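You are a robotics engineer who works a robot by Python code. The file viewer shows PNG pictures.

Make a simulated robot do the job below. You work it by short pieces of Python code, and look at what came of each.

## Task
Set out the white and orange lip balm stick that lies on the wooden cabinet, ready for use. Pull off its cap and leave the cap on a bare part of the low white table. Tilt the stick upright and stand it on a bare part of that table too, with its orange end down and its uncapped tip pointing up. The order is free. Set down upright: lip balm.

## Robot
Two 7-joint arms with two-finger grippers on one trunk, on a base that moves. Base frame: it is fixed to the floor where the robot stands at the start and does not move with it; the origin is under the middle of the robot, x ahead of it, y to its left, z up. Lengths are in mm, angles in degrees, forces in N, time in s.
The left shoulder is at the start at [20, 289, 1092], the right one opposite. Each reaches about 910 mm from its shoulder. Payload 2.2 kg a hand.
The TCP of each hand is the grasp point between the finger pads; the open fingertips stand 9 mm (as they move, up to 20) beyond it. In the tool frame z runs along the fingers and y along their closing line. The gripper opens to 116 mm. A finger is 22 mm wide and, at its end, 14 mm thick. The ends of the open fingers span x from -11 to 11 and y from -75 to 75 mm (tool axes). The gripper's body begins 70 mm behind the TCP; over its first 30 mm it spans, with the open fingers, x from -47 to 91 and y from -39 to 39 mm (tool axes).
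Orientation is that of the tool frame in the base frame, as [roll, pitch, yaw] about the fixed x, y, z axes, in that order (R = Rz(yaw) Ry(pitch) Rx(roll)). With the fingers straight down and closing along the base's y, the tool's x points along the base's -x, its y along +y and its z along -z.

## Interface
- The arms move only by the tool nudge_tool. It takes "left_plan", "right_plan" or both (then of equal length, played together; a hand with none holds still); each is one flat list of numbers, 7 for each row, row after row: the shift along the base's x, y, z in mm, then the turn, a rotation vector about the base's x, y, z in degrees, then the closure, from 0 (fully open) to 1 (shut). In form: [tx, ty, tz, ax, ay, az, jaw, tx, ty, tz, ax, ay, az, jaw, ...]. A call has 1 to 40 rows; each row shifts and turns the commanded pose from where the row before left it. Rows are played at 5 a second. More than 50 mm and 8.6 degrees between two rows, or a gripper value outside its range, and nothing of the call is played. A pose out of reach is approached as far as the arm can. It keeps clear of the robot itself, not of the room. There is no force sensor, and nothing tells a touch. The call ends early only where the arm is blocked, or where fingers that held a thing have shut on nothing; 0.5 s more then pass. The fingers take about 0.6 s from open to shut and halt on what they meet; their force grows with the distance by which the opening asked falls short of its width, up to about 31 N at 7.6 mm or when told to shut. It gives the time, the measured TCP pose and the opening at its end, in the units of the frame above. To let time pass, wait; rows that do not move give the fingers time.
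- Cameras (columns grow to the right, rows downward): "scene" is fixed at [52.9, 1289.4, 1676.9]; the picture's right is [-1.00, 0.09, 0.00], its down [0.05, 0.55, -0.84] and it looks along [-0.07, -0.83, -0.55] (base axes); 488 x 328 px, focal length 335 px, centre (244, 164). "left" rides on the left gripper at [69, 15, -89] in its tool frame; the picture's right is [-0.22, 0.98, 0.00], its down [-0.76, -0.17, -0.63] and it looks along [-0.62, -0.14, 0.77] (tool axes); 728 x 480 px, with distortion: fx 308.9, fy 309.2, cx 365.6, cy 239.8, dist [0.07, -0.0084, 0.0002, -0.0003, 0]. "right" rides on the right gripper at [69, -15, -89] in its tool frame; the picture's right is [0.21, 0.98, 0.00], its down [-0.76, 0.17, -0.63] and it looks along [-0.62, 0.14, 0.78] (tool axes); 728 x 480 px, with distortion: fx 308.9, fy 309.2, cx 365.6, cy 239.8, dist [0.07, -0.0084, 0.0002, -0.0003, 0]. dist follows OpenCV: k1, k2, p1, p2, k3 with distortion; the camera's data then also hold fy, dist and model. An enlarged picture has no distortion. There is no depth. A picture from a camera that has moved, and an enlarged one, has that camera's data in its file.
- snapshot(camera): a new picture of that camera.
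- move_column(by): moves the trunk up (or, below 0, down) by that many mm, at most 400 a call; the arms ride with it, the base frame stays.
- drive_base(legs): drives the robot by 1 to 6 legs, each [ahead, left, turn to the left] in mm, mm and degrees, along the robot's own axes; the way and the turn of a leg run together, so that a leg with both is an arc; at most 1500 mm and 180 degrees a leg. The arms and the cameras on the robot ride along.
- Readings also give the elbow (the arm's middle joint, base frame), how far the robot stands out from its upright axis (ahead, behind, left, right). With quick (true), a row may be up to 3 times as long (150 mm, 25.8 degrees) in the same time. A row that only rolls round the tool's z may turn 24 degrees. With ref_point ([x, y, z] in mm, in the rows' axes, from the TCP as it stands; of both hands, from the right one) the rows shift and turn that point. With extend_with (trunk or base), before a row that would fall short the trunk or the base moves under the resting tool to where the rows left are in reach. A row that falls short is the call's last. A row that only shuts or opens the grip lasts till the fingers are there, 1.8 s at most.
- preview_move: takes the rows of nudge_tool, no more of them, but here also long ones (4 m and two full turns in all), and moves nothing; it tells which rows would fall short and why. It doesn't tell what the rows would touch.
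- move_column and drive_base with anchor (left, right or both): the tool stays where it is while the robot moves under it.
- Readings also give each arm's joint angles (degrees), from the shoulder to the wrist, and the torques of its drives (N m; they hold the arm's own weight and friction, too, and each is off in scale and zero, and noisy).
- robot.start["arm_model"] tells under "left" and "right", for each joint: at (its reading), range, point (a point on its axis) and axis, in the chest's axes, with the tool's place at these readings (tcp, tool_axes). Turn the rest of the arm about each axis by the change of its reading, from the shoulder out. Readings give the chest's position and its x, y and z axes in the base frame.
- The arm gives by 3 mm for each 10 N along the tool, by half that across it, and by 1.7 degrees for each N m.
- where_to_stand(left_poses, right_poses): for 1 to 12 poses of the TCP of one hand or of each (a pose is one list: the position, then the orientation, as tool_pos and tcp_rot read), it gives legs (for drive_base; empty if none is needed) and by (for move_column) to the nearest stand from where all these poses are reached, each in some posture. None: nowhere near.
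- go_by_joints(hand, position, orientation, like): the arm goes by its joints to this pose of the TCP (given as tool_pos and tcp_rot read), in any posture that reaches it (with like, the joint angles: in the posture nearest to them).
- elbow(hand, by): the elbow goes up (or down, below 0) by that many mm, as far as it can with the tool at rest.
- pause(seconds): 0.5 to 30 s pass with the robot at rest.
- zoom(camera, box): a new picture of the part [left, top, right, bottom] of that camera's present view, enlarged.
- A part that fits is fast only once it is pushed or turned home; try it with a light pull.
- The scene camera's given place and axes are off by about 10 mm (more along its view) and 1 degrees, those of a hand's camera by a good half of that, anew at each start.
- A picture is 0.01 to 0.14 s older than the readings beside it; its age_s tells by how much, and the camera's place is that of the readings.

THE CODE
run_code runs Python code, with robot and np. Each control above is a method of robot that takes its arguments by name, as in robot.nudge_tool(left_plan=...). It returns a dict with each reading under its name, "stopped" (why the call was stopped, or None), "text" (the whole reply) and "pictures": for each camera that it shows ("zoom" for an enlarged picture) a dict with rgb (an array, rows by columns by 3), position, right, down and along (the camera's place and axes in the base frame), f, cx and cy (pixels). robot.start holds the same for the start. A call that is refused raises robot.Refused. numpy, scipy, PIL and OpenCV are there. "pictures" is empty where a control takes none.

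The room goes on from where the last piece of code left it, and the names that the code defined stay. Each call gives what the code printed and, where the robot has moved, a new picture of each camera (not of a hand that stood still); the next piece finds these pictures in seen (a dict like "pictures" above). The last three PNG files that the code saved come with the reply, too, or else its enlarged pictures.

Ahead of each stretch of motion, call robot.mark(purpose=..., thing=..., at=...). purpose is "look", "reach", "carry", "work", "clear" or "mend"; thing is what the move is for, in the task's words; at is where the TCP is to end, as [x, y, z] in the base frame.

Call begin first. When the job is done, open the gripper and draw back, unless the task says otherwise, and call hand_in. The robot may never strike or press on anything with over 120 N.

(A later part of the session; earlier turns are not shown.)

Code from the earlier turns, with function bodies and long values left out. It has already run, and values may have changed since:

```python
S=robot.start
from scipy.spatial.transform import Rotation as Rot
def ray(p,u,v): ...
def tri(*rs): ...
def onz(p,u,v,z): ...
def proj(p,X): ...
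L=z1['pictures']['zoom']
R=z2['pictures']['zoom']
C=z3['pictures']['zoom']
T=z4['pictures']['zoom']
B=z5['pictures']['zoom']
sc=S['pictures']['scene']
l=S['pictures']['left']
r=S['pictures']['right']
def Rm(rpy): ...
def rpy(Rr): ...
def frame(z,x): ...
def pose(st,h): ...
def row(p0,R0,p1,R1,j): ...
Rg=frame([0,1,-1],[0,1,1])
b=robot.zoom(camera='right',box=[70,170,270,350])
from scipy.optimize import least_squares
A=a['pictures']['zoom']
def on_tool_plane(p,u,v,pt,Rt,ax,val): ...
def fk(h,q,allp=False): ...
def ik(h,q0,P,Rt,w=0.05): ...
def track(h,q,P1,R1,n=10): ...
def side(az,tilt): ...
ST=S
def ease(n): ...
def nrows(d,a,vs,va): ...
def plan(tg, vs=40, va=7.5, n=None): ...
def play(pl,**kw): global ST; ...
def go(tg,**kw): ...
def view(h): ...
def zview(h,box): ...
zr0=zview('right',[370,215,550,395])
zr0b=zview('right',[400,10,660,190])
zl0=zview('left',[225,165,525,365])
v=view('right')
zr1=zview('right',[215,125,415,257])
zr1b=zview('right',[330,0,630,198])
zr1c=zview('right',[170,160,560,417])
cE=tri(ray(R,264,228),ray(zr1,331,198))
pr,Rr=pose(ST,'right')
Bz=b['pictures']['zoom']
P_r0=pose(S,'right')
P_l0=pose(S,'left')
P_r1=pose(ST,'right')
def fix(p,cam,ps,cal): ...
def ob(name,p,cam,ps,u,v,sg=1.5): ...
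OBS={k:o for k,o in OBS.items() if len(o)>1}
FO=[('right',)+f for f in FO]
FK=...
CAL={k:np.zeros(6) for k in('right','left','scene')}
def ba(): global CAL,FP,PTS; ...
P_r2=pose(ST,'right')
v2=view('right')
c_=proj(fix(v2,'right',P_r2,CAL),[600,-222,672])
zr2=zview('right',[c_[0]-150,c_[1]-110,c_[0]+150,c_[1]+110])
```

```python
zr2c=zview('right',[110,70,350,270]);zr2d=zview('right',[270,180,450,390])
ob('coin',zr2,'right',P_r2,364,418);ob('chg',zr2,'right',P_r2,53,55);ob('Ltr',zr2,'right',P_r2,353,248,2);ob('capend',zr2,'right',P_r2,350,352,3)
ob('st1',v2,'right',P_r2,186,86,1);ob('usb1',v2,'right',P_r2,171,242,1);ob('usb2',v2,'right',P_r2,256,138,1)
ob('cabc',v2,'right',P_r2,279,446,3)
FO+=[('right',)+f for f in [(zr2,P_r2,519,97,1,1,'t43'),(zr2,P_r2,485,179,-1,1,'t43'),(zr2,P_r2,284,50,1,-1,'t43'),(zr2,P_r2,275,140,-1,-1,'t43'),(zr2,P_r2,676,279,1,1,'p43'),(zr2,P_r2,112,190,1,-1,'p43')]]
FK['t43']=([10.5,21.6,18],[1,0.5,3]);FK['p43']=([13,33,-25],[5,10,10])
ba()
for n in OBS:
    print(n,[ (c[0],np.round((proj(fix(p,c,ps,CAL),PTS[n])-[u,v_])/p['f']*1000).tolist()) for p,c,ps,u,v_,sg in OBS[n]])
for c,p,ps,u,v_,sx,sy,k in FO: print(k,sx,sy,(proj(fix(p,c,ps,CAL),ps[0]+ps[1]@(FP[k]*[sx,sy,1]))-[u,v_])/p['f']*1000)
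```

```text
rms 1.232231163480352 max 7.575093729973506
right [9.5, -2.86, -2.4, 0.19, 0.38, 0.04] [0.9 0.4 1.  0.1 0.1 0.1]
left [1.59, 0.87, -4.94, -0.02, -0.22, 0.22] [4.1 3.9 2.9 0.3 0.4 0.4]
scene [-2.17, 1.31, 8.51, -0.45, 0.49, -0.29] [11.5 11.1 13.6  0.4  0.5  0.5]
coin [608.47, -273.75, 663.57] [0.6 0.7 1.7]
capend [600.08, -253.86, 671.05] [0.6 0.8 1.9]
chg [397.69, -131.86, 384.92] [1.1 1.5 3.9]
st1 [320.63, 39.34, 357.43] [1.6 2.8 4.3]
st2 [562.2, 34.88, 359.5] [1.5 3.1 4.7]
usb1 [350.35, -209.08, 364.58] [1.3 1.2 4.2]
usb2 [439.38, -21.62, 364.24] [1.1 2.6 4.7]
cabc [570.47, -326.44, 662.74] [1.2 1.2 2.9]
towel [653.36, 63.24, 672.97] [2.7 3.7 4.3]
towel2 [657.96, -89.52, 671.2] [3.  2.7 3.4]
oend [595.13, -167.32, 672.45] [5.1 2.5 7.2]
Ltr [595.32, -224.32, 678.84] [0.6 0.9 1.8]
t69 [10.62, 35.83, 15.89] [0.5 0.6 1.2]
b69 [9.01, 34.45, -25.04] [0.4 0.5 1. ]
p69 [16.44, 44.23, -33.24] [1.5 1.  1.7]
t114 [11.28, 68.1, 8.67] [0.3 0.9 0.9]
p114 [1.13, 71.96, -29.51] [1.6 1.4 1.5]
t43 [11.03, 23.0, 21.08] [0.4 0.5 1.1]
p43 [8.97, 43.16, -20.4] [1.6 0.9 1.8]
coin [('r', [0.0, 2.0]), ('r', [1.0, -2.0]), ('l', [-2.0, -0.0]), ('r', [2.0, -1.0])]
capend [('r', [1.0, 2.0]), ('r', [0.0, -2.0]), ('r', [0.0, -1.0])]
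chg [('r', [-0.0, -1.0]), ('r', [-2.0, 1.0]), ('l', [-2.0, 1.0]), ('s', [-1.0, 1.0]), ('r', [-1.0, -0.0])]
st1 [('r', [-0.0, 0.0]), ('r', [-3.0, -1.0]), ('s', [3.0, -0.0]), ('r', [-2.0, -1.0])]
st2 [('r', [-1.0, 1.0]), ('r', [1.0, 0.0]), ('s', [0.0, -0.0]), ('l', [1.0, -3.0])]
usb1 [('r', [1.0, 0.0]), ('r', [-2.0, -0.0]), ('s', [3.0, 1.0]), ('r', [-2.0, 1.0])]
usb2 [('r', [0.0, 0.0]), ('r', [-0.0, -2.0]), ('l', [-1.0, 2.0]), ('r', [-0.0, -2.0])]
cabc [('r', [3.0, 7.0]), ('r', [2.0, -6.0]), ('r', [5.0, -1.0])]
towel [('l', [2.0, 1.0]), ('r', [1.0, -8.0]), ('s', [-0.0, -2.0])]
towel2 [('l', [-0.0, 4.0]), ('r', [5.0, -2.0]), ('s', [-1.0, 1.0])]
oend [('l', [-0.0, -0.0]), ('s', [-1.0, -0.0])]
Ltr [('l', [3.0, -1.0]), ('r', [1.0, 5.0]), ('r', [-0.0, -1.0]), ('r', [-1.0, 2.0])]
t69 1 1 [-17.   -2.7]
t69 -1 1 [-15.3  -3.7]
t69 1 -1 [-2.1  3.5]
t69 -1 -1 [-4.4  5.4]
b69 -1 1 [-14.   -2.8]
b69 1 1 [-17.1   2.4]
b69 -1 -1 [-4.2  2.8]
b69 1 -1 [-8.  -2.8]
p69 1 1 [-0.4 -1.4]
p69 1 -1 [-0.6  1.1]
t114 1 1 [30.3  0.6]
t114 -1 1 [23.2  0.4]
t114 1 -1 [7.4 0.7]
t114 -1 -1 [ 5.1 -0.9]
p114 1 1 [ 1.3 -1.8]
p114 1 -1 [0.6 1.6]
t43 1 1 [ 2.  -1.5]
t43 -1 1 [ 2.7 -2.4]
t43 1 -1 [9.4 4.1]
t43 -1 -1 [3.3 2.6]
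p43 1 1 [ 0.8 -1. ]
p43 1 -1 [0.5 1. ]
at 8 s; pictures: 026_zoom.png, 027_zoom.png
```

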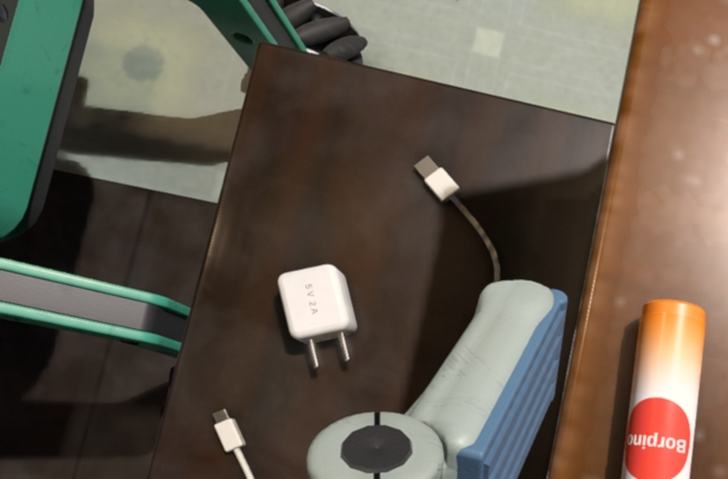

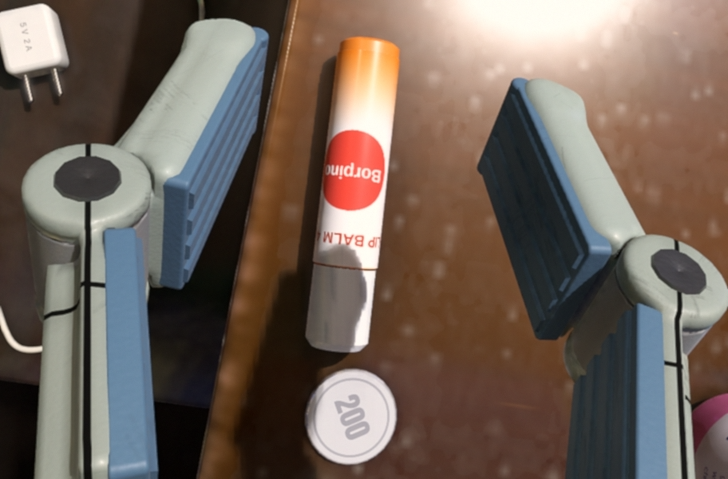

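```python
def ba(verbose=True):
    global CAL,PTS,FP,FS
    names=list(OBS);fk_=list(FK);cams=['right','left','scene']
    sts=sorted({(f[0],f[-1][1:]) for f in FO})
    x0=np.r_[np.concatenate([CAL[c] for c in cams]),np.concatenate([tri(*[ray(fix(o[0],o[1],o[2],CAL),o[3],o[4]) for o in OBS[n]])[0] for n in names]),np.concatenate([FK[k][0] for k in fk_]),np.zeros(len(sts))]
    def un(x):
        return {c:x[6*i:6*i+6] for i,c in enumerate(cams)},{n:x[18+3*i:21+3*i] for i,n in enumerate(names)},{k:x[18+3*len(names)+3*i:21+3*len(names)+3*i] for i,k in enumerate(fk_)},dict(zip(sts,x[-len(sts):]))
    def f(x):
        cal,pts,fp,fs=un(x);res=[]
        for c in cams: res+=list(cal[c]/(np.array([12,12,12,1,1,1]) if c=='scene' else np.array([5,5,5,.6,.6,.6])))
        for n in names:
            for p,c,ps,u,v_,sg in OBS[n]:
                res+=list((proj(fix(p,c,ps,cal),pts[n])-[u,v_])/np.hypot(sg,p['f']*0.0015))
        for c,p,ps,u,v_,sx,sy,k in FO:
            res+=list((proj(fix(p,c,ps,cal),ps[0]+ps[1]@(fp[k]*[sx,sy,1]+[0,fs[(c,k[1:])],0]))-[u,v_])/(p['f']*0.005))
        for k in fk_: res+=list((fp[k]-FK[k][0])/FK[k][1])
        res+=[v_/1.5 for v_ in fs.values()]
        return np.array(res)
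    s=least_squares(f,x0,loss='soft_l1');CAL,PTS,FP,FS=un(s.x)
    sd=un(np.sqrt(np.diag(np.linalg.inv(s.jac.T@s.jac))))
    print('rms',np.sqrt(np.mean(s.fun**2)),'max',np.abs(s.fun).max())
    for d,e in zip((CAL,PTS,FP,FS),sd):
        for k in d: print(k,np.round(d[k],2).tolist(),np.round(e[k],1))
for n,q in {'st1':(259,43),'usb1':(220,411),'usb2':(422,159)}.items():
    OBS[n][-1]=(zr2c,'right',P_r2,*q,1.5)
ba()
Z=fix(zr2d,'right',P_r2,CAL);za=PTS['capend'][2]
e=[onz(Z,*q,za) for q in [(339,40),(400,45),(313,263),(378,269),(305,344),(368,349)]]
for i in (0,2,4): print((e[i]+e[i+1])/2,np.linalg.norm(e[i]-e[i+1]))
print('coin d',np.linalg.norm(onz(Z,305,417,PTS['coin'][2])-onz(Z,397,417,PTS['coin'][2])))
```

```text
rms 0.7106372165778784 max 4.4539539053464665
right [9.7, -2.35, -2.55, 0.26, 0.35, 0.09] [0.9 0.5 1.1 0.1 0.1 0.1]
left [1.62, 0.9, -5.28, -0.06, -0.24, 0.26] [4.1 3.9 3.  0.3 0.4 0.4]
scene [-2.07, 1.19, 8.49, -0.45, 0.49, -0.28] [11.4 11.  13.6  0.4  0.5  0.5]
coin [608.54, -273.79, 663.68] [0.5 0.7 1.8]
capend [600.07, -253.89, 671.19] [0.6 0.9 2. ]
chg [397.89, -132.13, 385.48] [1.1 1.5 4. ]
st1 [321.14, 39.06, 357.92] [1.6 2.5 4.2]
st2 [562.75, 34.81, 359.33] [1.5 3.1 4.8]
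usb1 [350.72, -209.12, 364.59] [1.2 1.2 4.2]
usb2 [440.2, -19.81, 361.75] [1.1 2.5 4.8]
cabc [570.39, -326.49, 662.95] [1.1 1.2 2.9]
towel [653.61, 63.31, 673.38] [2.7 3.8 4.3]
towel2 [658.13, -89.5, 671.42] [2.9 2.7 3.4]
oend [595.28, -167.28, 672.64] [5.1 2.5 7.2]
Ltr [595.39, -224.35, 678.96] [0.6 0.9 1.9]
t69 [10.65, 36.73, 16.2] [0.5 0.5 1.2]
b69 [9.09, 35.07, -24.92] [0.4 0.4 1. ]
p69 [12.14, 47.44, -29.13] [1.5 1.1 1.7]
t114 [11.13, 66.36, 8.2] [0.4 0.7 0.9]
p114 [10.4, 63.5, -37.03] [1.8 1.7 1.7]
t43 [11.01, 23.04, 20.83] [0.5 0.5 1.2]
p43 [11.65, 41.62, -23.07] [1.9 1.2 2.1]
('right', '114') -2.06 0.5
('right', '43') -0.33 0.5
('right', '69') 1.58 0.4
[ 596.5 -166.5  671.2] 18.060224653165704
[ 599.4 -231.4  671.2] 18.571157455716104
[ 600.3 -253.7  671.2] 17.75129007799345
coin d 26.64820946836226
at 8 s; pictures: none, as the robot has not moved
```

```python
Rg2=Rot.from_euler('z',2.5,degrees=True).as_matrix()@Rg
robot.mark(purpose='reach',thing='lip balm stick',at=[598,-207,685])
go({'right':([598.3,-206.7,702],Rg2,0.62)},vs=20)
P_r3=pose(ST,'right');v3=view('right')
zr3=zview('right',[230,140,530,400])
zl3=zview('left',[240,170,400,276])
```

```text
t: 9.5
left_tool_pos: [393.8, -78.7, 952.4]
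left_tcp_rot: [179.9, -0.1, -179.9]
left_width: 114.4
left_joint angles: [110.6, -0.3, 80.3, 93.9, 110.0, 79.4, -89.3]
left_joint torques: [23.89, 3.11, 6.65, -4.19, 0.08, 0.15, -0.17]
left_elbow: [361.2, 255.2, 1213.7]
right_tool_pos: [597.3, -205.8, 702.2]
right_tcp_rot: [179.8, -44.8, 93.0]
right_width: 43.1
right_joint angles: [97.4, 12.7, 11.0, 63.0, 40.1, -53.0, 47.1]
right_joint torques: [20.84, 1.71, 4.12, -5.19, 0.77, -0.66, -0.08]
right_elbow: [376.3, -363.8, 1108.0]
right joints allow a turn about the tool's z of: [130.0, -260.0]
trunk travel left (down, up): [-235.0, 255.0]
robot x, y, heading: [1.0, 1.2, -0.3]
stands out: [663.0, 274.0, 345.0, 429.0]
chest position: [5.4, -1.5, 1090.8]
chest axes: [[1.0, 0.0, -0.0049], [0.0, 1.0, 0.0021], [0.0049, -0.0021, 1.0]]
at 9 s; pictures: scene, right, 030_zoom.png, 031_zoom.png
```

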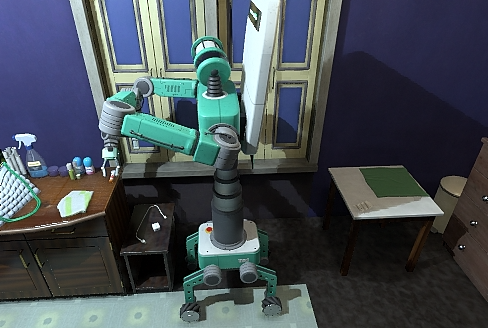

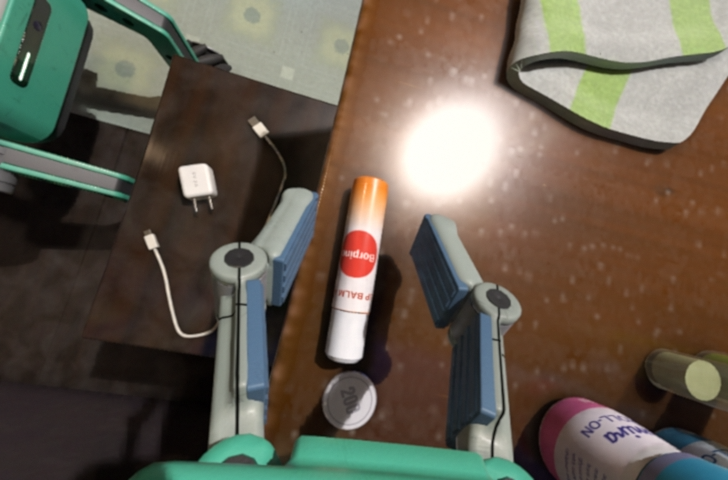

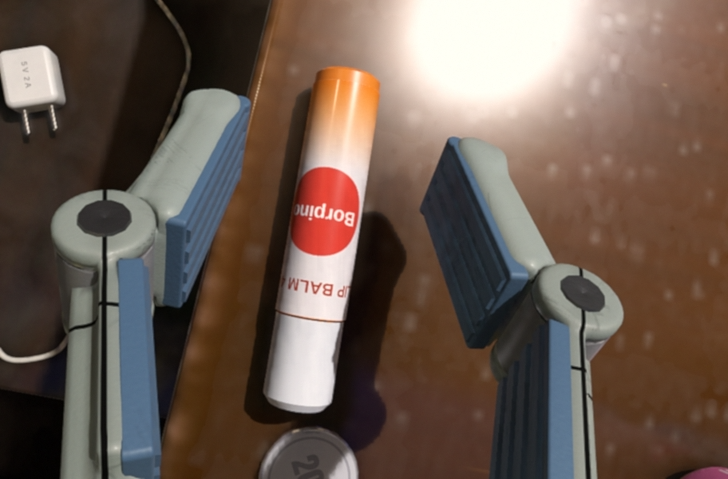

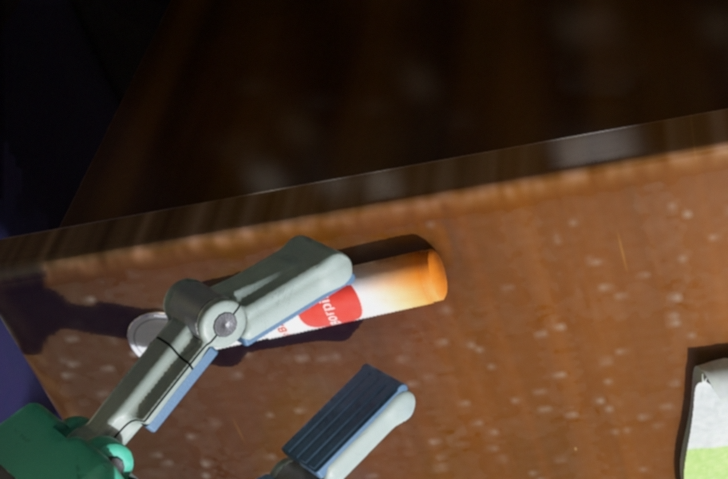

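```python
P_l3=pose(ST,'left')
XO=[] # (cam,pic,campose,hand,handpose,u,v,sx,sy,key)
def ba():
    global CAL,PTS,FP,FS
    names=list(OBS);fk_=list(FK);cams=['right','left','scene']
    AO=[(c,p,ps,c,ps,u,v_,sx,sy,k) for c,p,ps,u,v_,sx,sy,k in FO]+XO
    sts=sorted({(f[3],f[-1][1:]) for f in AO})
    x0=np.r_[np.concatenate([CAL[c] for c in cams]),np.concatenate([tri(*[ray(fix(o[0],o[1],o[2],CAL),o[3],o[4]) for o in OBS[n]])[0] for n in names]),np.concatenate([FK[k][0] for k in fk_]),np.zeros(len(sts))]
    def un(x):
        return {c:x[6*i:6*i+6] for i,c in enumerate(cams)},{n:x[18+3*i:21+3*i] for i,n in enumerate(names)},{k:x[18+3*len(names)+3*i:21+3*len(names)+3*i] for i,k in enumerate(fk_)},dict(zip(sts,x[-len(sts):]))
    def f(x):
        cal,pts,fp,fs=un(x);res=[]
        for c in cams: res+=list(cal[c]/(np.array([12,12,12,1,1,1]) if c=='scene' else np.array([5,5,5,.6,.6,.6])))
        for n in names:
            for p,c,ps,u,v_,sg in OBS[n]:
                res+=list((proj(fix(p,c,ps,cal),pts[n])-[u,v_])/np.hypot(sg,p['f']*0.0015))
        for c,p,ps,h,hp,u,v_,sx,sy,k in AO:
            res+=list((proj(fix(p,c,ps,cal),hp[0]+hp[1]@(fp[k]*[sx,sy,1]+[0,fs[(h,k[1:])],0]))-[u,v_])/(p['f']*(0.005 if c==h else 0.002)))
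        for k in fk_: res+=list((fp[k]-FK[k][0])/FK[k][1])
        res+=[v_/1.5 for v_ in fs.values()]
        return np.array(res)
    s=least_squares(f,x0,loss='soft_l1');CAL,PTS,FP,FS=un(s.x)
    sd=un(np.sqrt(np.diag(np.linalg.inv(s.jac.T@s.jac))))
    print('rms',np.sqrt(np.mean(s.fun**2)),'max',np.abs(s.fun).max())
    for d,e in zip((CAL,PTS,FP,FS),sd):
        for k in d: print(k,np.round(d[k],2).tolist(),np.round(e[k],1))
XO+=[('left',zl3,P_l3,'right',P_r3,366,364,-1,1,'t43'),('left',zl3,P_l3,'right',P_r3,404,384,1,1,'t43'),('left',zl3,P_l3,'right',P_r3,223,324,1,-1,'p43')]
ob('coin',v3,'right',P_r3,349.5,400.5,1);ob('Ltr',zr3,'right',P_r3,310,286,2);ob('chg',zr3,'right',P_r3,27,74)
ob('oend',zr3,'right',P_r3,349,70,3);ob('oend',zl3,'left',P_l3,437,275,2)
for p,ps,c,q in [(zr3,P_r3,'right',(326,212)),(zr2d,P_r2,'right',(355,170)),(zr1,P_r1,'right',(416,349)),(L,P_l0,'left',(417,238))]:
    pass
ba()
for zz,pp,ee in [(zr3,P_r3,[(317,71),(380,80),(275,310),(344,321),(264,393),(332,404)]),(zr2d,P_r2,[(339,40),(400,45),(313,263),(378,269),(305,344),(368,349)])]:
    Z=fix(zz,'right',pp,CAL);za=PTS['capend'][2]
    e=[onz(Z,*q,za) for q in ee]
    for i in (0,2,4): print((e[i]+e[i+1])/2,np.linalg.norm(e[i]-e[i+1]))
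```

```text
rms 0.7400870839321488 max 4.081187852857028
right [9.18, -2.12, -2.08, 0.27, 0.41, 0.08] [0.8 0.5 1.1 0.1 0.1 0.1]
left [2.54, 2.88, -3.22, 0.1, -0.31, 0.18] [4.1 3.8 2.6 0.3 0.4 0.4]
scene [-1.98, 1.44, 7.41, -0.45, 0.54, -0.24] [11.4 11.  12.9  0.4  0.5  0.4]
coin [608.12, -273.89, 663.52] [0.5 0.6 1.7]
capend [600.05, -253.64, 670.67] [0.7 0.9 2. ]
chg [397.61, -131.74, 384.61] [1.1 1.3 3.5]
st1 [320.84, 39.78, 356.58] [1.5 2.4 4. ]
st2 [562.6, 35.31, 357.97] [1.4 2.9 4.3]
usb1 [350.51, -208.72, 363.12] [1.2 1.1 4. ]
usb2 [440.06, -19.14, 360.34] [1.1 2.4 4.5]
cabc [570.44, -326.13, 662.36] [1.1 1.2 2.9]
towel [653.35, 64.71, 671.35] [2.6 3.2 4. ]
towel2 [658.06, -88.14, 670.0] [3.  2.4 3.2]
oend [594.68, -165.82, 671.73] [0.9 1.  1.9]
Ltr [595.49, -224.0, 677.76] [0.5 0.7 1.8]
t69 [10.6, 36.54, 16.2] [0.5 0.5 1.2]
b69 [9.03, 34.89, -24.74] [0.4 0.4 1. ]
p69 [12.06, 47.18, -28.95] [1.5 1.1 1.7]
t114 [11.08, 66.01, 8.22] [0.4 0.7 0.9]
p114 [10.34, 63.13, -36.81] [1.8 1.7 1.7]
t43 [10.93, 23.01, 20.47] [0.4 0.4 1.1]
p43 [12.97, 40.57, -24.36] [1.  0.6 1.3]
('right', '114') -1.93 0.5
('right', '43') -0.35 0.5
('right', '69') 1.71 0.4
[ 595.1 -166.9  670.7] 17.56009739998757
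[ 597.9 -232.   670.7] 18.327199158158646
[ 599.3 -253.   670.7] 17.799422082840383
[ 596.6 -166.3  670.7] 18.049329977660708
[ 599.6 -231.2  670.7] 18.5535260778797
[ 600.5 -253.5  670.7] 17.73236570967464
at 9 s; pictures: none, as the robot has not moved
```

```python
pl=plan({'right':([597.1,-206.7,684.8],pose(ST,'right')[1],0.70)},vs=8)
pl['right_plan']+=[0,0,0,0,0,0,0.78, 0,0,0,0,0,0,0.85, 0,0,0,0,0,0,0.93, 0,0,0,0,0,0,0.93]
play(pl)
P_r4=pose(ST,'right')
zr4=zview('right',[230,140,530,400])
zl4=zview('left',[240,185,400,291])
```

```text
t: 12.1
left_tool_pos: [393.9, -78.6, 952.3]
left_tcp_rot: [179.9, -0.1, -179.9]
left_width: 114.4
left_joint angles: [110.6, -0.3, 80.3, 93.9, 110.0, 79.4, -89.3]
left_joint torques: [23.98, 3.02, 6.62, -4.03, 0.1, 0.15, -0.17]
left_elbow: [361.2, 255.2, 1213.7]
right_tool_pos: [597.4, -207.5, 684.0]
right_tcp_rot: [179.6, -45.0, 93.1]
right_width: 16.1
right_joint angles: [94.3, 12.7, 11.4, 59.9, 40.1, -53.5, 46.5]
right_joint torques: [21.0, 0.63, 4.13, -4.93, 0.8, -0.72, -0.09]
right_elbow: [377.2, -364.7, 1090.2]
right joints allow a turn about the tool's z of: [130.0, -260.0]
trunk travel left (down, up): [-235.0, 255.0]
robot x, y, heading: [1.0, 1.2, -0.3]
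stands out: [663.0, 274.0, 345.0, 429.0]
chest position: [5.3, -1.4, 1090.8]
chest axes: [[1.0, 0.0, -0.0049], [0.0, 1.0, 0.002], [0.0049, -0.002, 1.0]]
at 12 s; pictures: scene, right, 034_zoom.png, 035_zoom.png
```

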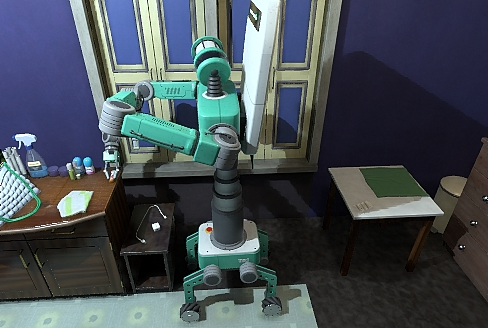

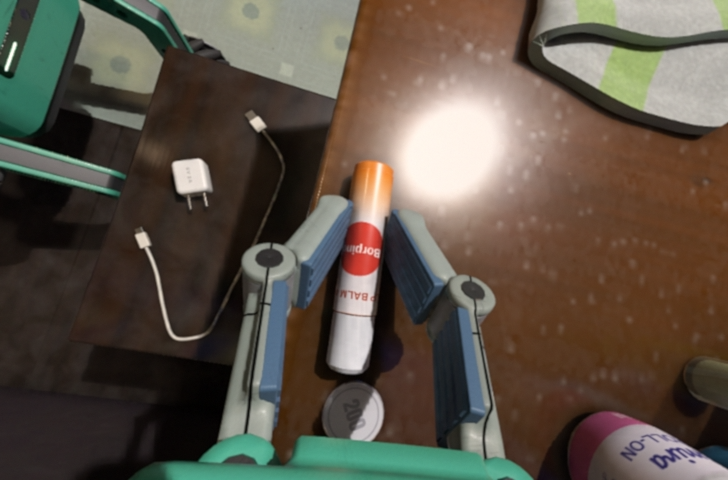

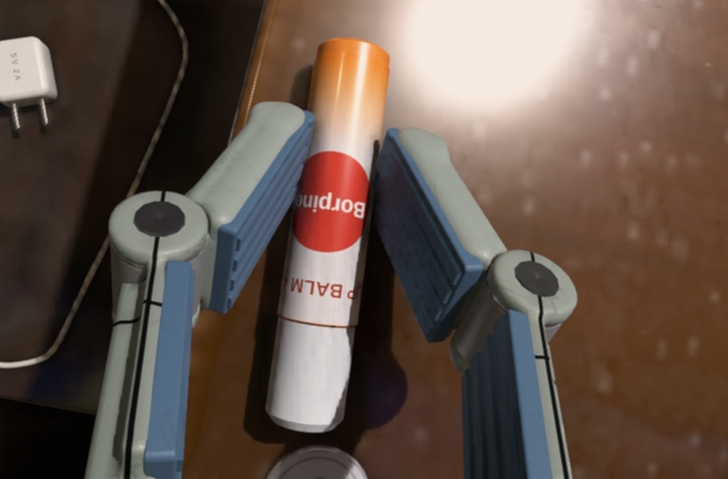

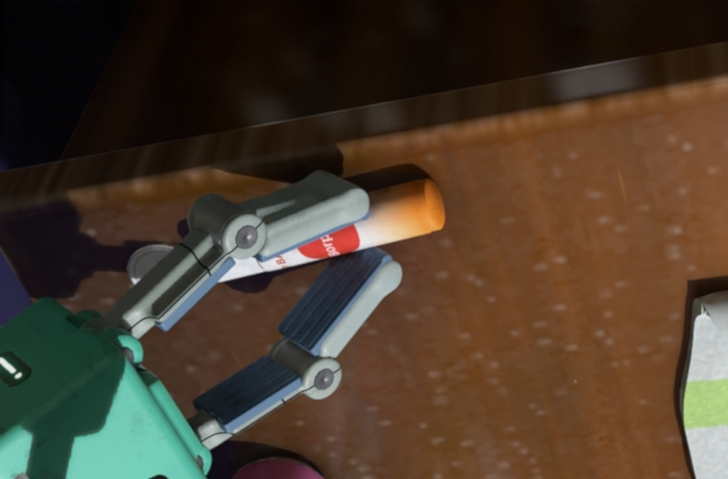

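```python
Z=fix(zr4,'right',P_r4,CAL)
e=[onz(Z,*q,670.7) for q in [(317,45),(390,55),(277,316),(356,326),(265,411),(343,421)]]
ctr=[(e[i]+e[i+1])/2 for i in (0,2,4)]
for c_ in ctr: print(c_,P_r4[1].T@(c_-P_r4[0]))
for q,x in [((314,115),11),((386,131),11),((372,198),-11),((233,236),9),((463,268),9),((424,332),-9),((224,305),-9)]:
    print(q,on_tool_plane(Z,*q,*P_r4,0,x))
robot.mark(purpose='carry',thing='lip balm stick',at=[590,-208,745])
go({'right':([592,-207.5,745],P_r4[1],None)},vs=20)
P_r5=pose(ST,'right')
zr5=zview('right',[230,140,530,400])
c_=proj(fix(l,'left',P_l0,CAL),[592,-210,730])
zl5=zview('left',[c_[0]-75,c_[1]-50,c_[0]+75,c_[1]+50]);P_l5=pose(ST,'left')
```

```text
[ 594.6 -166.9  670.7] [19.4 -0.9 38.2]
[ 598.9 -231.1  670.7] [-26.2   0.3  -7.3]
[ 600.5 -252.   670.7] [-40.9   0.8 -22.1]
(314, 115) [11.  -8.4 19.3]
(386, 131) [11.   8.1 18.3]
(372, 198) [-11.   10.6  21.2]
(233, 236) [  9.  -20.5 -20.1]
(463, 268) [  9.   20.5 -19.1]
(424, 332) [ -9.   18.8 -20. ]
(224, 305) [ -9.  -20.3 -20.2]
t: 13.5
left_tool_pos: [393.8, -78.6, 952.3]
left_tcp_rot: [179.9, -0.1, -179.9]
left_width: 114.4
left_joint angles: [110.6, -0.3, 80.3, 93.9, 110.0, 79.5, -89.3]
left_joint torques: [23.96, 3.25, 6.72, -4.1, 0.06, 0.16, -0.15]
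left_elbow: [364.9, 256.2, 1213.5]
right_tool_pos: [592.8, -208.4, 744.2]
right_tcp_rot: [179.6, -45.0, 93.1]
right_width: 16.1
right_joint angles: [104.0, 14.0, 10.5, 69.5, 39.3, -52.5, 47.7]
right_joint torques: [20.44, 0.64, 4.34, -5.68, 0.81, -0.8, -0.04]
right_elbow: [371.3, -370.9, 1149.7]
right joints allow a turn about the tool's z of: [130.0, -260.0]
trunk travel left (down, up): [-235.0, 255.0]
robot x, y, heading: [1.0, 1.2, -0.3]
stands out: [658.0, 274.0, 345.0, 438.0]
chest position: [5.2, -1.4, 1090.8]
chest axes: [[1.0, 0.0, -0.0048], [0.0, 1.0, 0.002], [0.0048, -0.002, 1.0]]
at 13 s; pictures: scene, right, 038_zoom.png, 039_zoom.png
```

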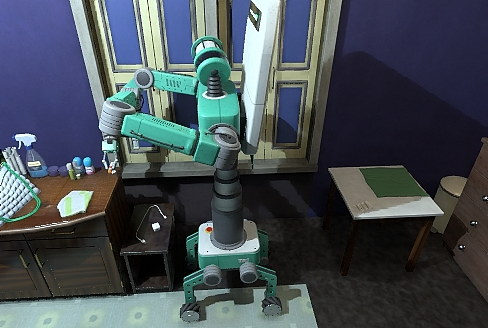

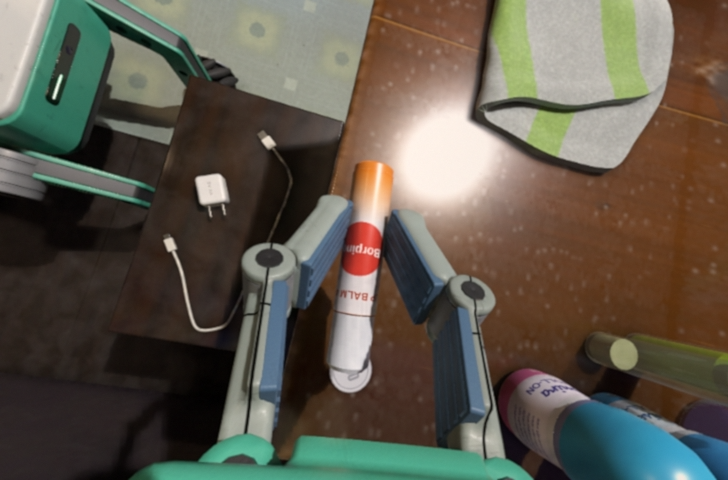

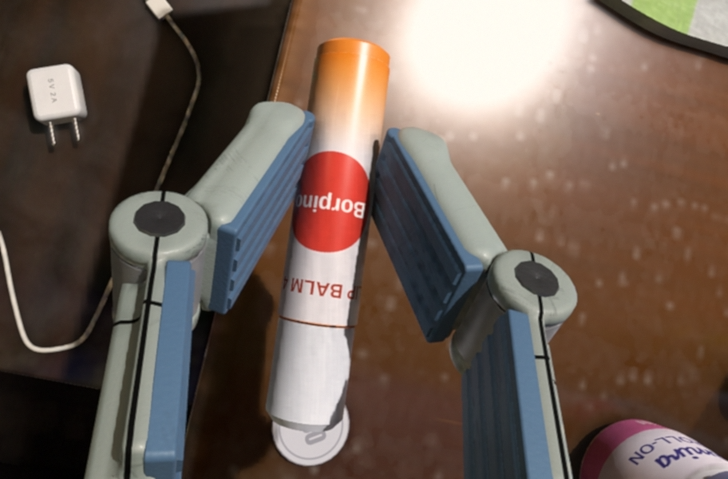

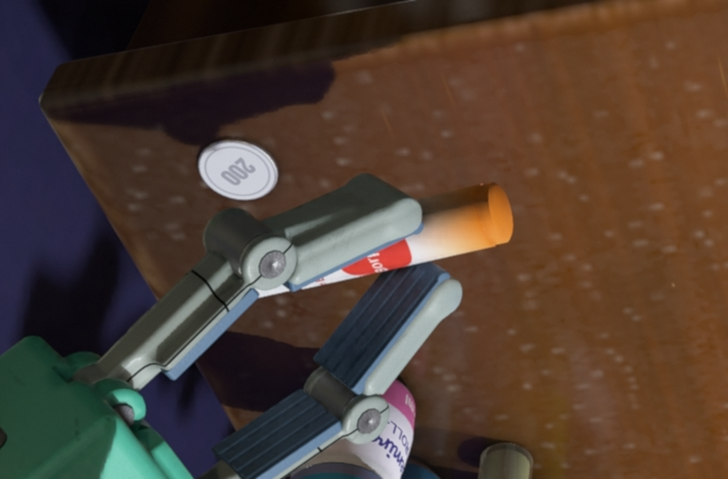

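```python
Tc=fix(T,'scene',None,CAL);Bc=fix(B,'scene',None,CAL);scc=fix(sc,'scene',None,CAL)
print('leg FL',onz(Tc,151,294,0),'leg FR',onz(Tc,304,286,0),'leg BL',onz(Tc,106,187,0))
for z in (460,480,500,520):
    print(z,[onz(Tc,*q,z) for q in [(174,158),(385,148),(289,37),(114,42)]])
print('cloth',[onz(Tc,*q,490) for q in [(186,44),(229,111),(352,108)]])
print('paper',[onz(Tc,*q,490) for q in [(174,129),(190,146),(219,133),(205,118)]])
print('wheels',onz(Bc,190,310,30),onz(Bc,340,299,30))
print('wall foot',onz(Tc,20,160,0),onz(Tc,150,154,0))
vc=fix(v,'right',P_r1,CAL)
print('sofa',onz(vc,411,326,0),onz(vc,600,338,0),onz(vc,720,330,0))
lc=fix(l,'left',P_l0,CAL);print('basket',onz(lc,590,190,0),onz(lc,600,215,300),onz(vc,315,355,0))
zt=robot.zoom(camera='scene',box=[322,155,452,235])
```

```text
leg FL [-705.    -6.2   -0. ] leg FR [-1120.7     3.9     0. ] leg BL [-705.2 -405.8    0. ]
460 [array([-685.1,  -22.4,  460. ]), array([-1198.8,   -14.5,   460. ]), array([-1209.5,  -498.2,   460. ]), array([-695.5, -513.3,  460. ])]
480 [array([-673.1,   -1. ,  480. ]), array([-1178.4,     6.8,   480. ]), array([-1188.9,  -469. ,   480. ]), array([-683.3, -483.9,  480. ])]
500 [array([-661.1,   20.5,  500. ]), array([-1157.9,    28.2,   500. ]), array([-1168.3,  -439.8,   500. ]), array([-671.1, -454.4,  500. ])]
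520 [array([-649. ,   41.9,  520. ]), array([-1137.5,    49.5,   520. ]), array([-1147.7,  -410.5,   520. ]), array([-658.9, -424.9,  520. ])]
cloth [array([-874. , -443.1,  490. ]), array([-865.5, -145.1,  490. ]), array([-1175.4,  -131.4,   490. ])]
paper [array([-704.9,  -89.7,  490. ]), array([-719.3,  -27.1,  490. ]), array([-806. ,  -66.5,  490. ]), array([-795.5, -123.7,  490. ])]
wheels [219.9 215.7  30. ] [-217.4  219.3   30. ]
wall foot [-468.1 -548.    -0. ] [-891.4 -540.9    0. ]
sofa [ 688.3 1483.4    0. ] [-537.4 2094.3    0. ] [-1245.1  2186.1     0. ]
basket [1107.5  628.9    0. ] [975.4 475.5 300. ] [1432.6 1692.7   -0. ]
at 13 s; pictures: 041_zoom.png
```

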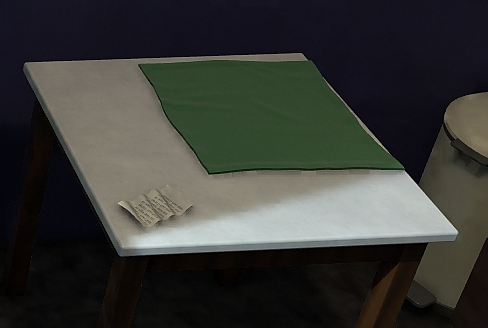

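```python
pl=plan({'right':([490,-210,820],side(65,45),None)})
print(robot.preview_move(**pl)['text'])
robot.mark(purpose='carry',thing='lip balm stick',at=[490,-210,820])
play(pl)
P_r6=pose(ST,'right');P_l6=pose(ST,'left')
zr6=zview('right',[230,140,530,400])
c_=proj(fix(l,'left',P_l0,CAL),[492,-205,825]);print(c_)
zl6=zview('left',[max(0,c_[0]-120),c_[1]-80,c_[0]+120,c_[1]+80])
```

```text
every row is in reach
t: 18.5
left_tool_pos: [393.9, -78.1, 953.0]
left_tcp_rot: [179.9, -0.1, -179.9]
left_width: 114.4
left_joint angles: [110.6, -0.2, 80.3, 93.9, 110.0, 79.5, -89.5]
left_joint torques: [23.9, 2.97, 6.68, -4.19, 0.06, 0.15, -0.17]
left_elbow: [361.6, 258.7, 1215.5]
right_tool_pos: [487.3, -210.1, 819.4]
right_tcp_rot: [179.2, 45.4, -115.3]
right_width: 16.1
right_joint angles: [118.2, 45.8, 30.4, 115.9, -24.6, -5.5, -66.8]
right_joint torques: [13.58, -1.19, 9.3, -1.25, 0.31, 0.3, -0.12]
right_elbow: [268.4, -541.1, 1192.9]
right joints allow a turn about the tool's z of: [330.0, -150.0]
trunk travel left (down, up): [-235.0, 255.0]
robot x, y, heading: [1.0, 1.3, -0.3]
stands out: [519.0, 274.0, 345.0, 626.0]
chest position: [4.5, -1.7, 1090.8]
chest axes: [[1.0, 0.0001, -0.0041], [-0.0001, 1.0, 0.0024], [0.0041, -0.0024, 1.0]]
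[255.8 253.1]
at 19 s; pictures: scene, right, 044_zoom.png, 045_zoom.png
```

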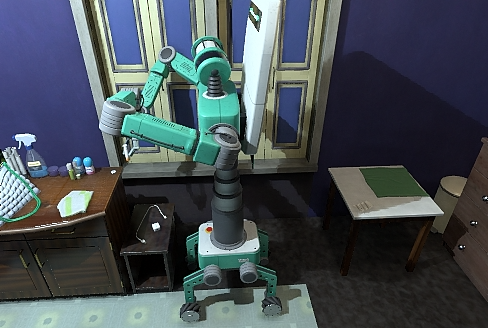

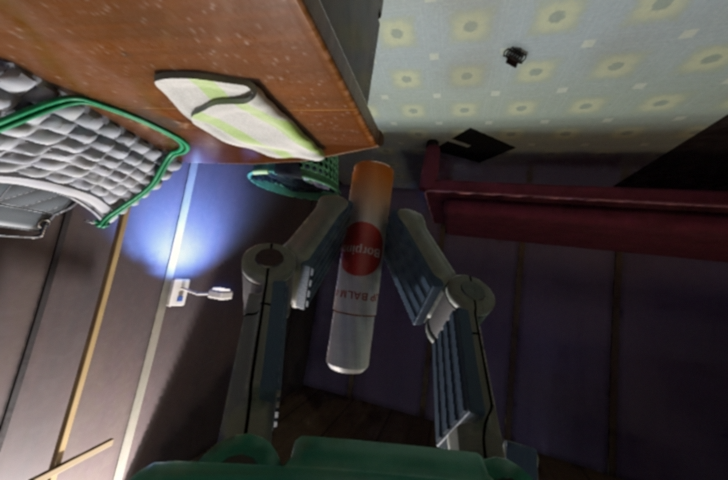

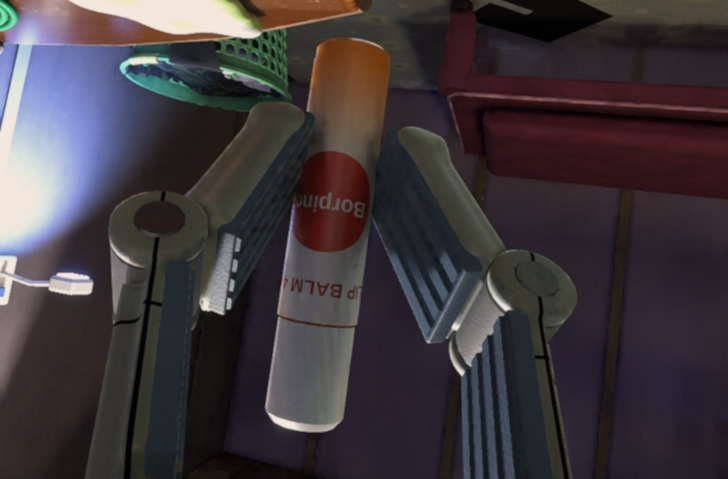

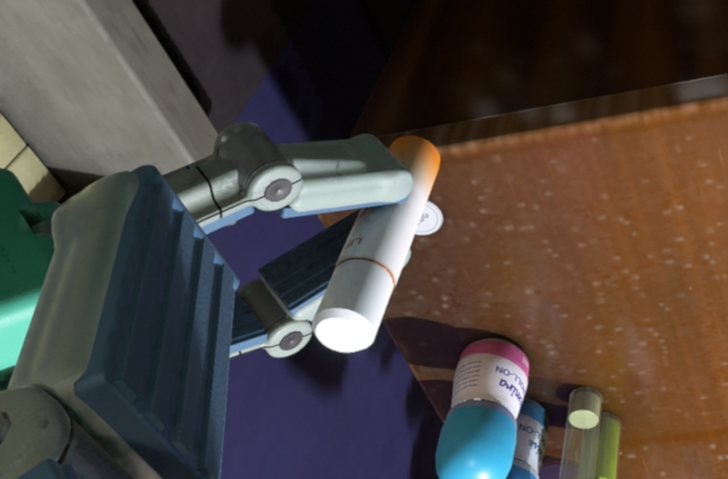

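```python
rc=fix(r,'right',P_r0,CAL)
print('frame corner',tri(ray(lc,153,233),ray(rc,234,180)))
print('panel corner',tri(ray(lc,117,243),ray(rc,217,190)))
print('sill corner',tri(ray(lc,215,247),ray(rc,294,225)))
v6=seen['right'];v6c=fix(v6,'right',P_r6,CAL)
print('dark thing',onz(v6c,515,55,10),'black sheet',onz(v6c,472,128,0))
zz=robot.zoom(camera='scene',box=[110,25,230,115])
zz2=robot.zoom(camera='scene',box=[200,220,420,328])
zz3=robot.zoom(camera='right',box=[380,0,728,230])
```

```text
frame corner (array([ 643.5, -617.4,  485.5]), [4.9, 4.9])
panel corner (array([ 604.8, -610.2,  574.6]), [0.2, 0.2])
sill corner (array([ 711.9, -507. ,  489.5]), [1.0, 1.0])
dark thing [358.3 763.3  10. ] black sheet [ 471.3 1283.5    0. ]
at 19 s; pictures: 047_zoom.png, 048_zoom.png, 049_zoom.png
```

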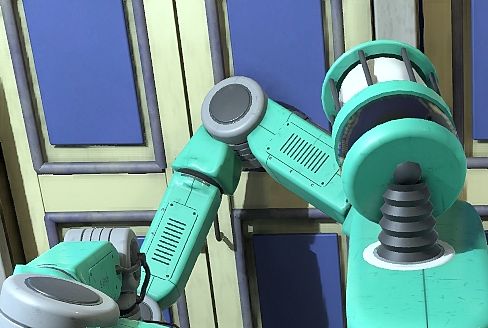

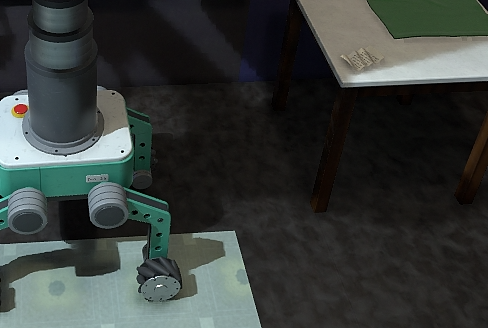

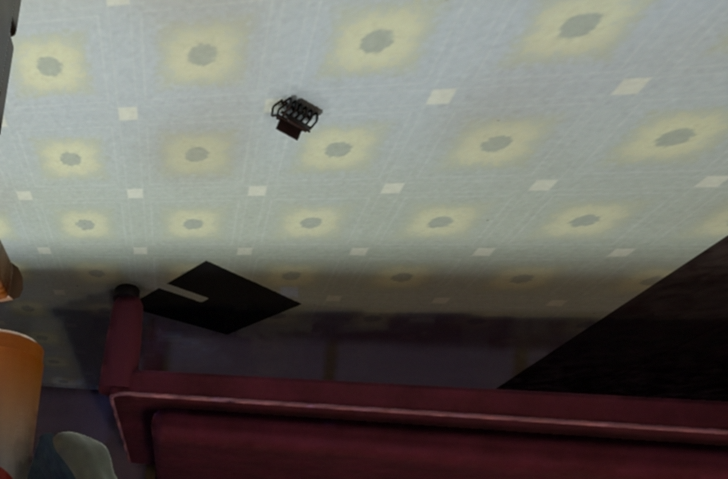

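```python
robot.mark(purpose='carry',thing='lip balm stick',at=[-893,8,820])
ST=robot.drive_base(legs=[[-293,237,0],[0,0,-140],[120,0,0]]);print(ST['text'])
P_r7=pose(ST,'right');P_l7=pose(ST,'left')
```

```text
t: 27.7
left_tool_pos: [-730.6, -48.6, 953.6]
left_tcp_rot: [179.9, -0.1, 42.0]
left_width: 114.4
left_joint angles: [110.6, -0.2, 80.3, 93.9, 110.0, 79.5, -89.5]
left_joint torques: [23.61, 2.86, 6.71, -4.23, 0.19, 0.26, -0.19]
left_elbow: [-483.2, -276.9, 1216.8]
right_tool_pos: [-887.2, -14.7, 819.3]
right_tcp_rot: [179.8, 45.2, 106.8]
right_width: 16.1
right_joint angles: [118.6, 45.5, 30.0, 116.1, -24.6, -5.1, -66.7]
right_joint torques: [13.84, -1.87, 9.49, -1.15, 0.4, 0.22, -0.16]
right_elbow: [-942.1, 378.0, 1194.3]
trunk travel left (down, up): [-235.0, 255.0]
robot x, y, heading: [-378.8, 153.7, -138.5]
stands out: [520.0, 311.0, 345.0, 625.0]
chest position: [-390.4, 154.8, 1091.0]
chest axes: [[-0.7449, -0.6672, -0.0049], [0.6671, -0.7449, 0.0027], [-0.0055, -0.0013, 1.0]]
at 28 s; pictures: scene, right, left
```

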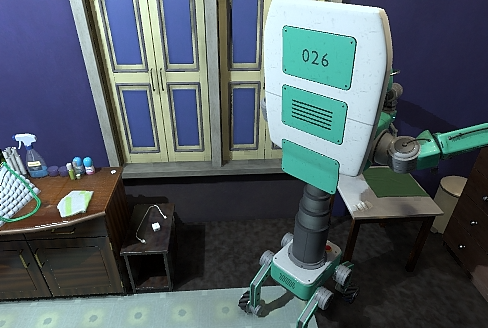

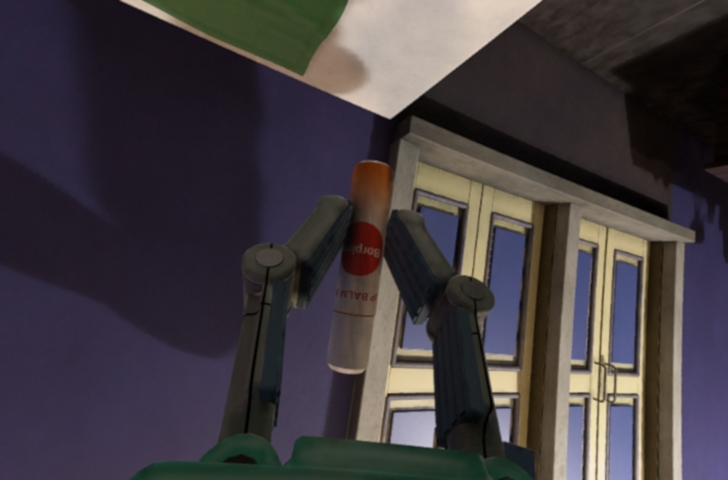

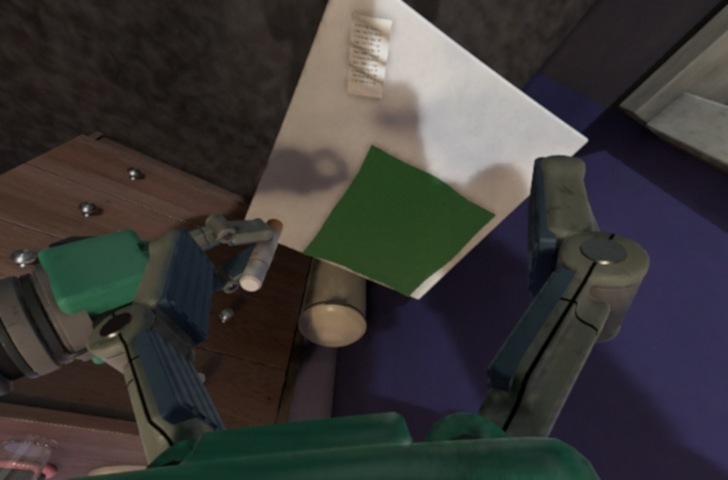

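```python
l7=seen['left'];r7=seen['right']
zl7=zview('left',[320,0,620,240]);zr7=zview('right',[260,30,470,168]);zl7b=zview('left',[130,190,430,350])
```

```text
at 28 s; pictures: 052_zoom.png, 053_zoom.png, 054_zoom.png
```

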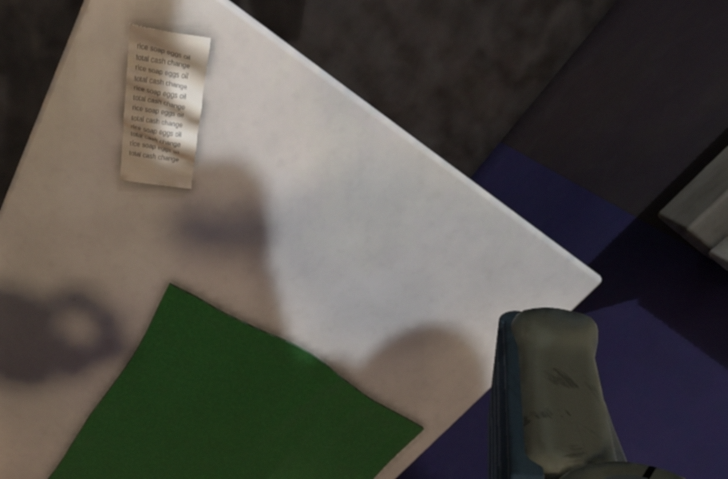

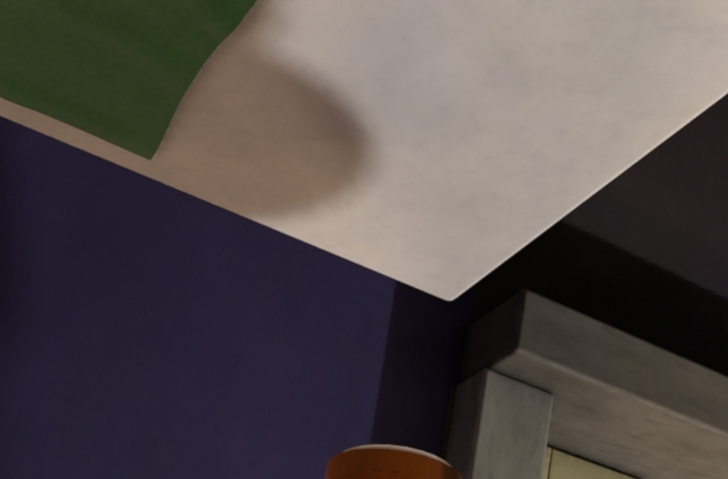

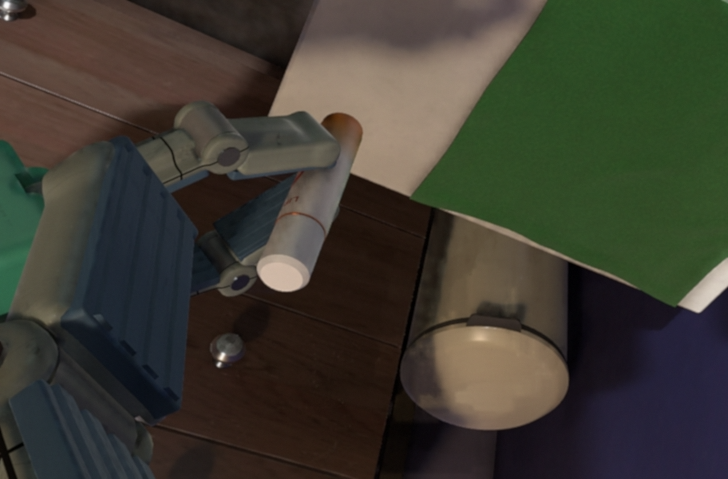

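```python
ob('tc',zl7,'left',P_l7,601,278);ob('tc',zr7,'right',P_r7,451,301)
ob('cl1',zl7,'left',P_l7,424,429);ob('cl1',zr7,'right',P_r7,151,160)
FO+=[('left',zl7b,P_l7,130,140,1,-1,'t114'),('left',zl7b,P_l7,197,229,-1,-1,'t114'),('left',zl7,P_l7,500,315,1,1,'t114'),('left',l7,P_l7,602,250,1,1,'p114'),('left',l7,P_l7,113,326,1,-1,'p114')]
FK['c16']=([-42,0.8,-23.2],[1,1,1]);FK['p16']=([12.5,33,-23],[1,5,5])
FO+=[('right',zr6,P_r6,159,218,1,-1,'p16'),('right',zr6,P_r6,537,278,1,1,'p16')]
XO+=[('left',zl7b,P_l7,'right',P_r7,281,275,1,1,'c16'),('left',zl6,P_l6,'right',P_r6,341,334,1,1,'c16'),
 ('left',zl6,P_l6,'right',P_r6,279,190,-1,1,'p16'),('left',zl6,P_l6,'right',P_r6,291,341,-1,-1,'p16')]
ba()
zT=PTS['tc'][2];Z=fix(zl7,'left',P_l7,CAL)
print('cloth',onz(Z,171,283,zT),onz(Z,300,350,zT),'paper',onz(Z,191,188,zT),onz(Z,211,38,zT),onz(Z,121,180,zT),'edge',onz(Z,232,2,zT))
def cloud(P,Rt,w):
    pts=[]
    def box(x,y,z):
        g=np.meshgrid(*[np.linspace(a,b,max(2,int((b-a)/7)+1)) for a,b in (x,y,z)]);pts.append(np.c_[g[0].ravel(),g[1].ravel(),g[2].ravel()])
    for s in (1,-1):
        box((-11,11),sorted((s*w/2,s*(w/2+20))),(0,20));box((-13,13),sorted((s*(w/2+5),s*(w/4+42))),(-70,0))
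    box((-47,91),(-45,45),(-110,-70));box((-50,50),(-50,50),(-230,-110))
    return np.vstack(pts)@Rt.T+P
from scipy.spatial import cKDTree
Rr_=side(75,45);top=Rr_@FP['c16'];kd=cKDTree(cloud(np.zeros(3),Rr_,16))
for az in (-45,-60,-75):
    for t in (50,60,70):
        Rl_=side(az,t);Pl=top-[0,0,13]-Rl_@[0,0,20]
        print(az,t,round(kd.query(cloud(Pl,Rl_,36))[0].min(),1))
```

```text
rms 0.7544371985141879 max 4.173309689008917
right [9.34, -2.14, -1.92, 0.27, 0.38, 0.08] [0.8 0.4 0.9 0.1 0.1 0.1]
left [-0.49, 4.72, -2.62, 0.26, -0.08, 0.45] [0.8 1.8 0.9 0.2 0.1 0.2]
scene [-2.03, 0.6, 6.95, -0.45, 0.49, -0.28] [11.4 10.8 12.5  0.4  0.5  0.4]
coin [608.16, -273.83, 663.31] [0.5 0.6 1.4]
capend [600.08, -253.57, 670.5] [0.7 0.8 1.7]
chg [397.71, -131.84, 384.84] [1.  1.2 2.9]
st1 [321.01, 39.55, 356.82] [1.4 2.3 3.5]
st2 [562.46, 34.48, 358.99] [1.4 2.6 3.9]
usb1 [350.65, -208.78, 363.36] [1.1 1.1 3.5]
usb2 [440.18, -19.5, 360.88] [1.  2.1 3.9]
cabc [570.44, -326.13, 662.21] [1.1 1.2 2.8]
towel [653.17, 63.21, 671.66] [2.6 2.6 3.9]
towel2 [657.7, -88.78, 670.38] [3.  2.1 3. ]
oend [594.55, -165.82, 672.05] [0.9 0.8 1.6]
Ltr [595.49, -223.9, 677.61] [0.5 0.6 1.5]
tc [-669.56, -466.5, 494.68] [1.8 3.9 3.2]
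cl1 [-862.94, -439.41, 500.85] [1.2 4.1 3.1]
t69 [10.62, 36.59, 16.45] [0.4 0.5 1. ]
b69 [9.05, 34.94, -24.51] [0.4 0.4 0.8]
p69 [12.1, 47.24, -28.73] [1.5 1.1 1.6]
t114 [10.93, 66.0, 8.54] [0.3 0.6 0.7]
p114 [13.54, 60.69, -39.16] [1.3 1.2 1.2]
t43 [10.95, 22.99, 20.58] [0.4 0.4 0.9]
p43 [13.23, 40.48, -24.31] [0.9 0.6 1.1]
c16 [-42.21, 0.61, -23.18] [0.8 0.9 0.9]
p16 [12.72, 31.89, -22.89] [0.5 0.4 0.9]
('left', '114') -1.11 1.3
('right', '114') -2.22 0.5
('right', '16') -0.37 0.4
('right', '43') -0.37 0.4
('right', '69') 1.72 0.4
cloth [-857.4 -136.1  494.7] [-855.  -276.4  494.7] paper [-780.5 -110.9  494.7] [-687.4  -71.7  494.7] [-802.6  -58.5  494.7] edge [-663.   -73.5  494.7]
-45 50 1.6
-45 60 1.7
-45 70 0.3
-60 50 1.8
-60 60 0.6
-60 70 1.5
-75 50 6.9
-75 60 5.2
-75 70 3.4
at 28 s; pictures: none, as the robot has not moved
```

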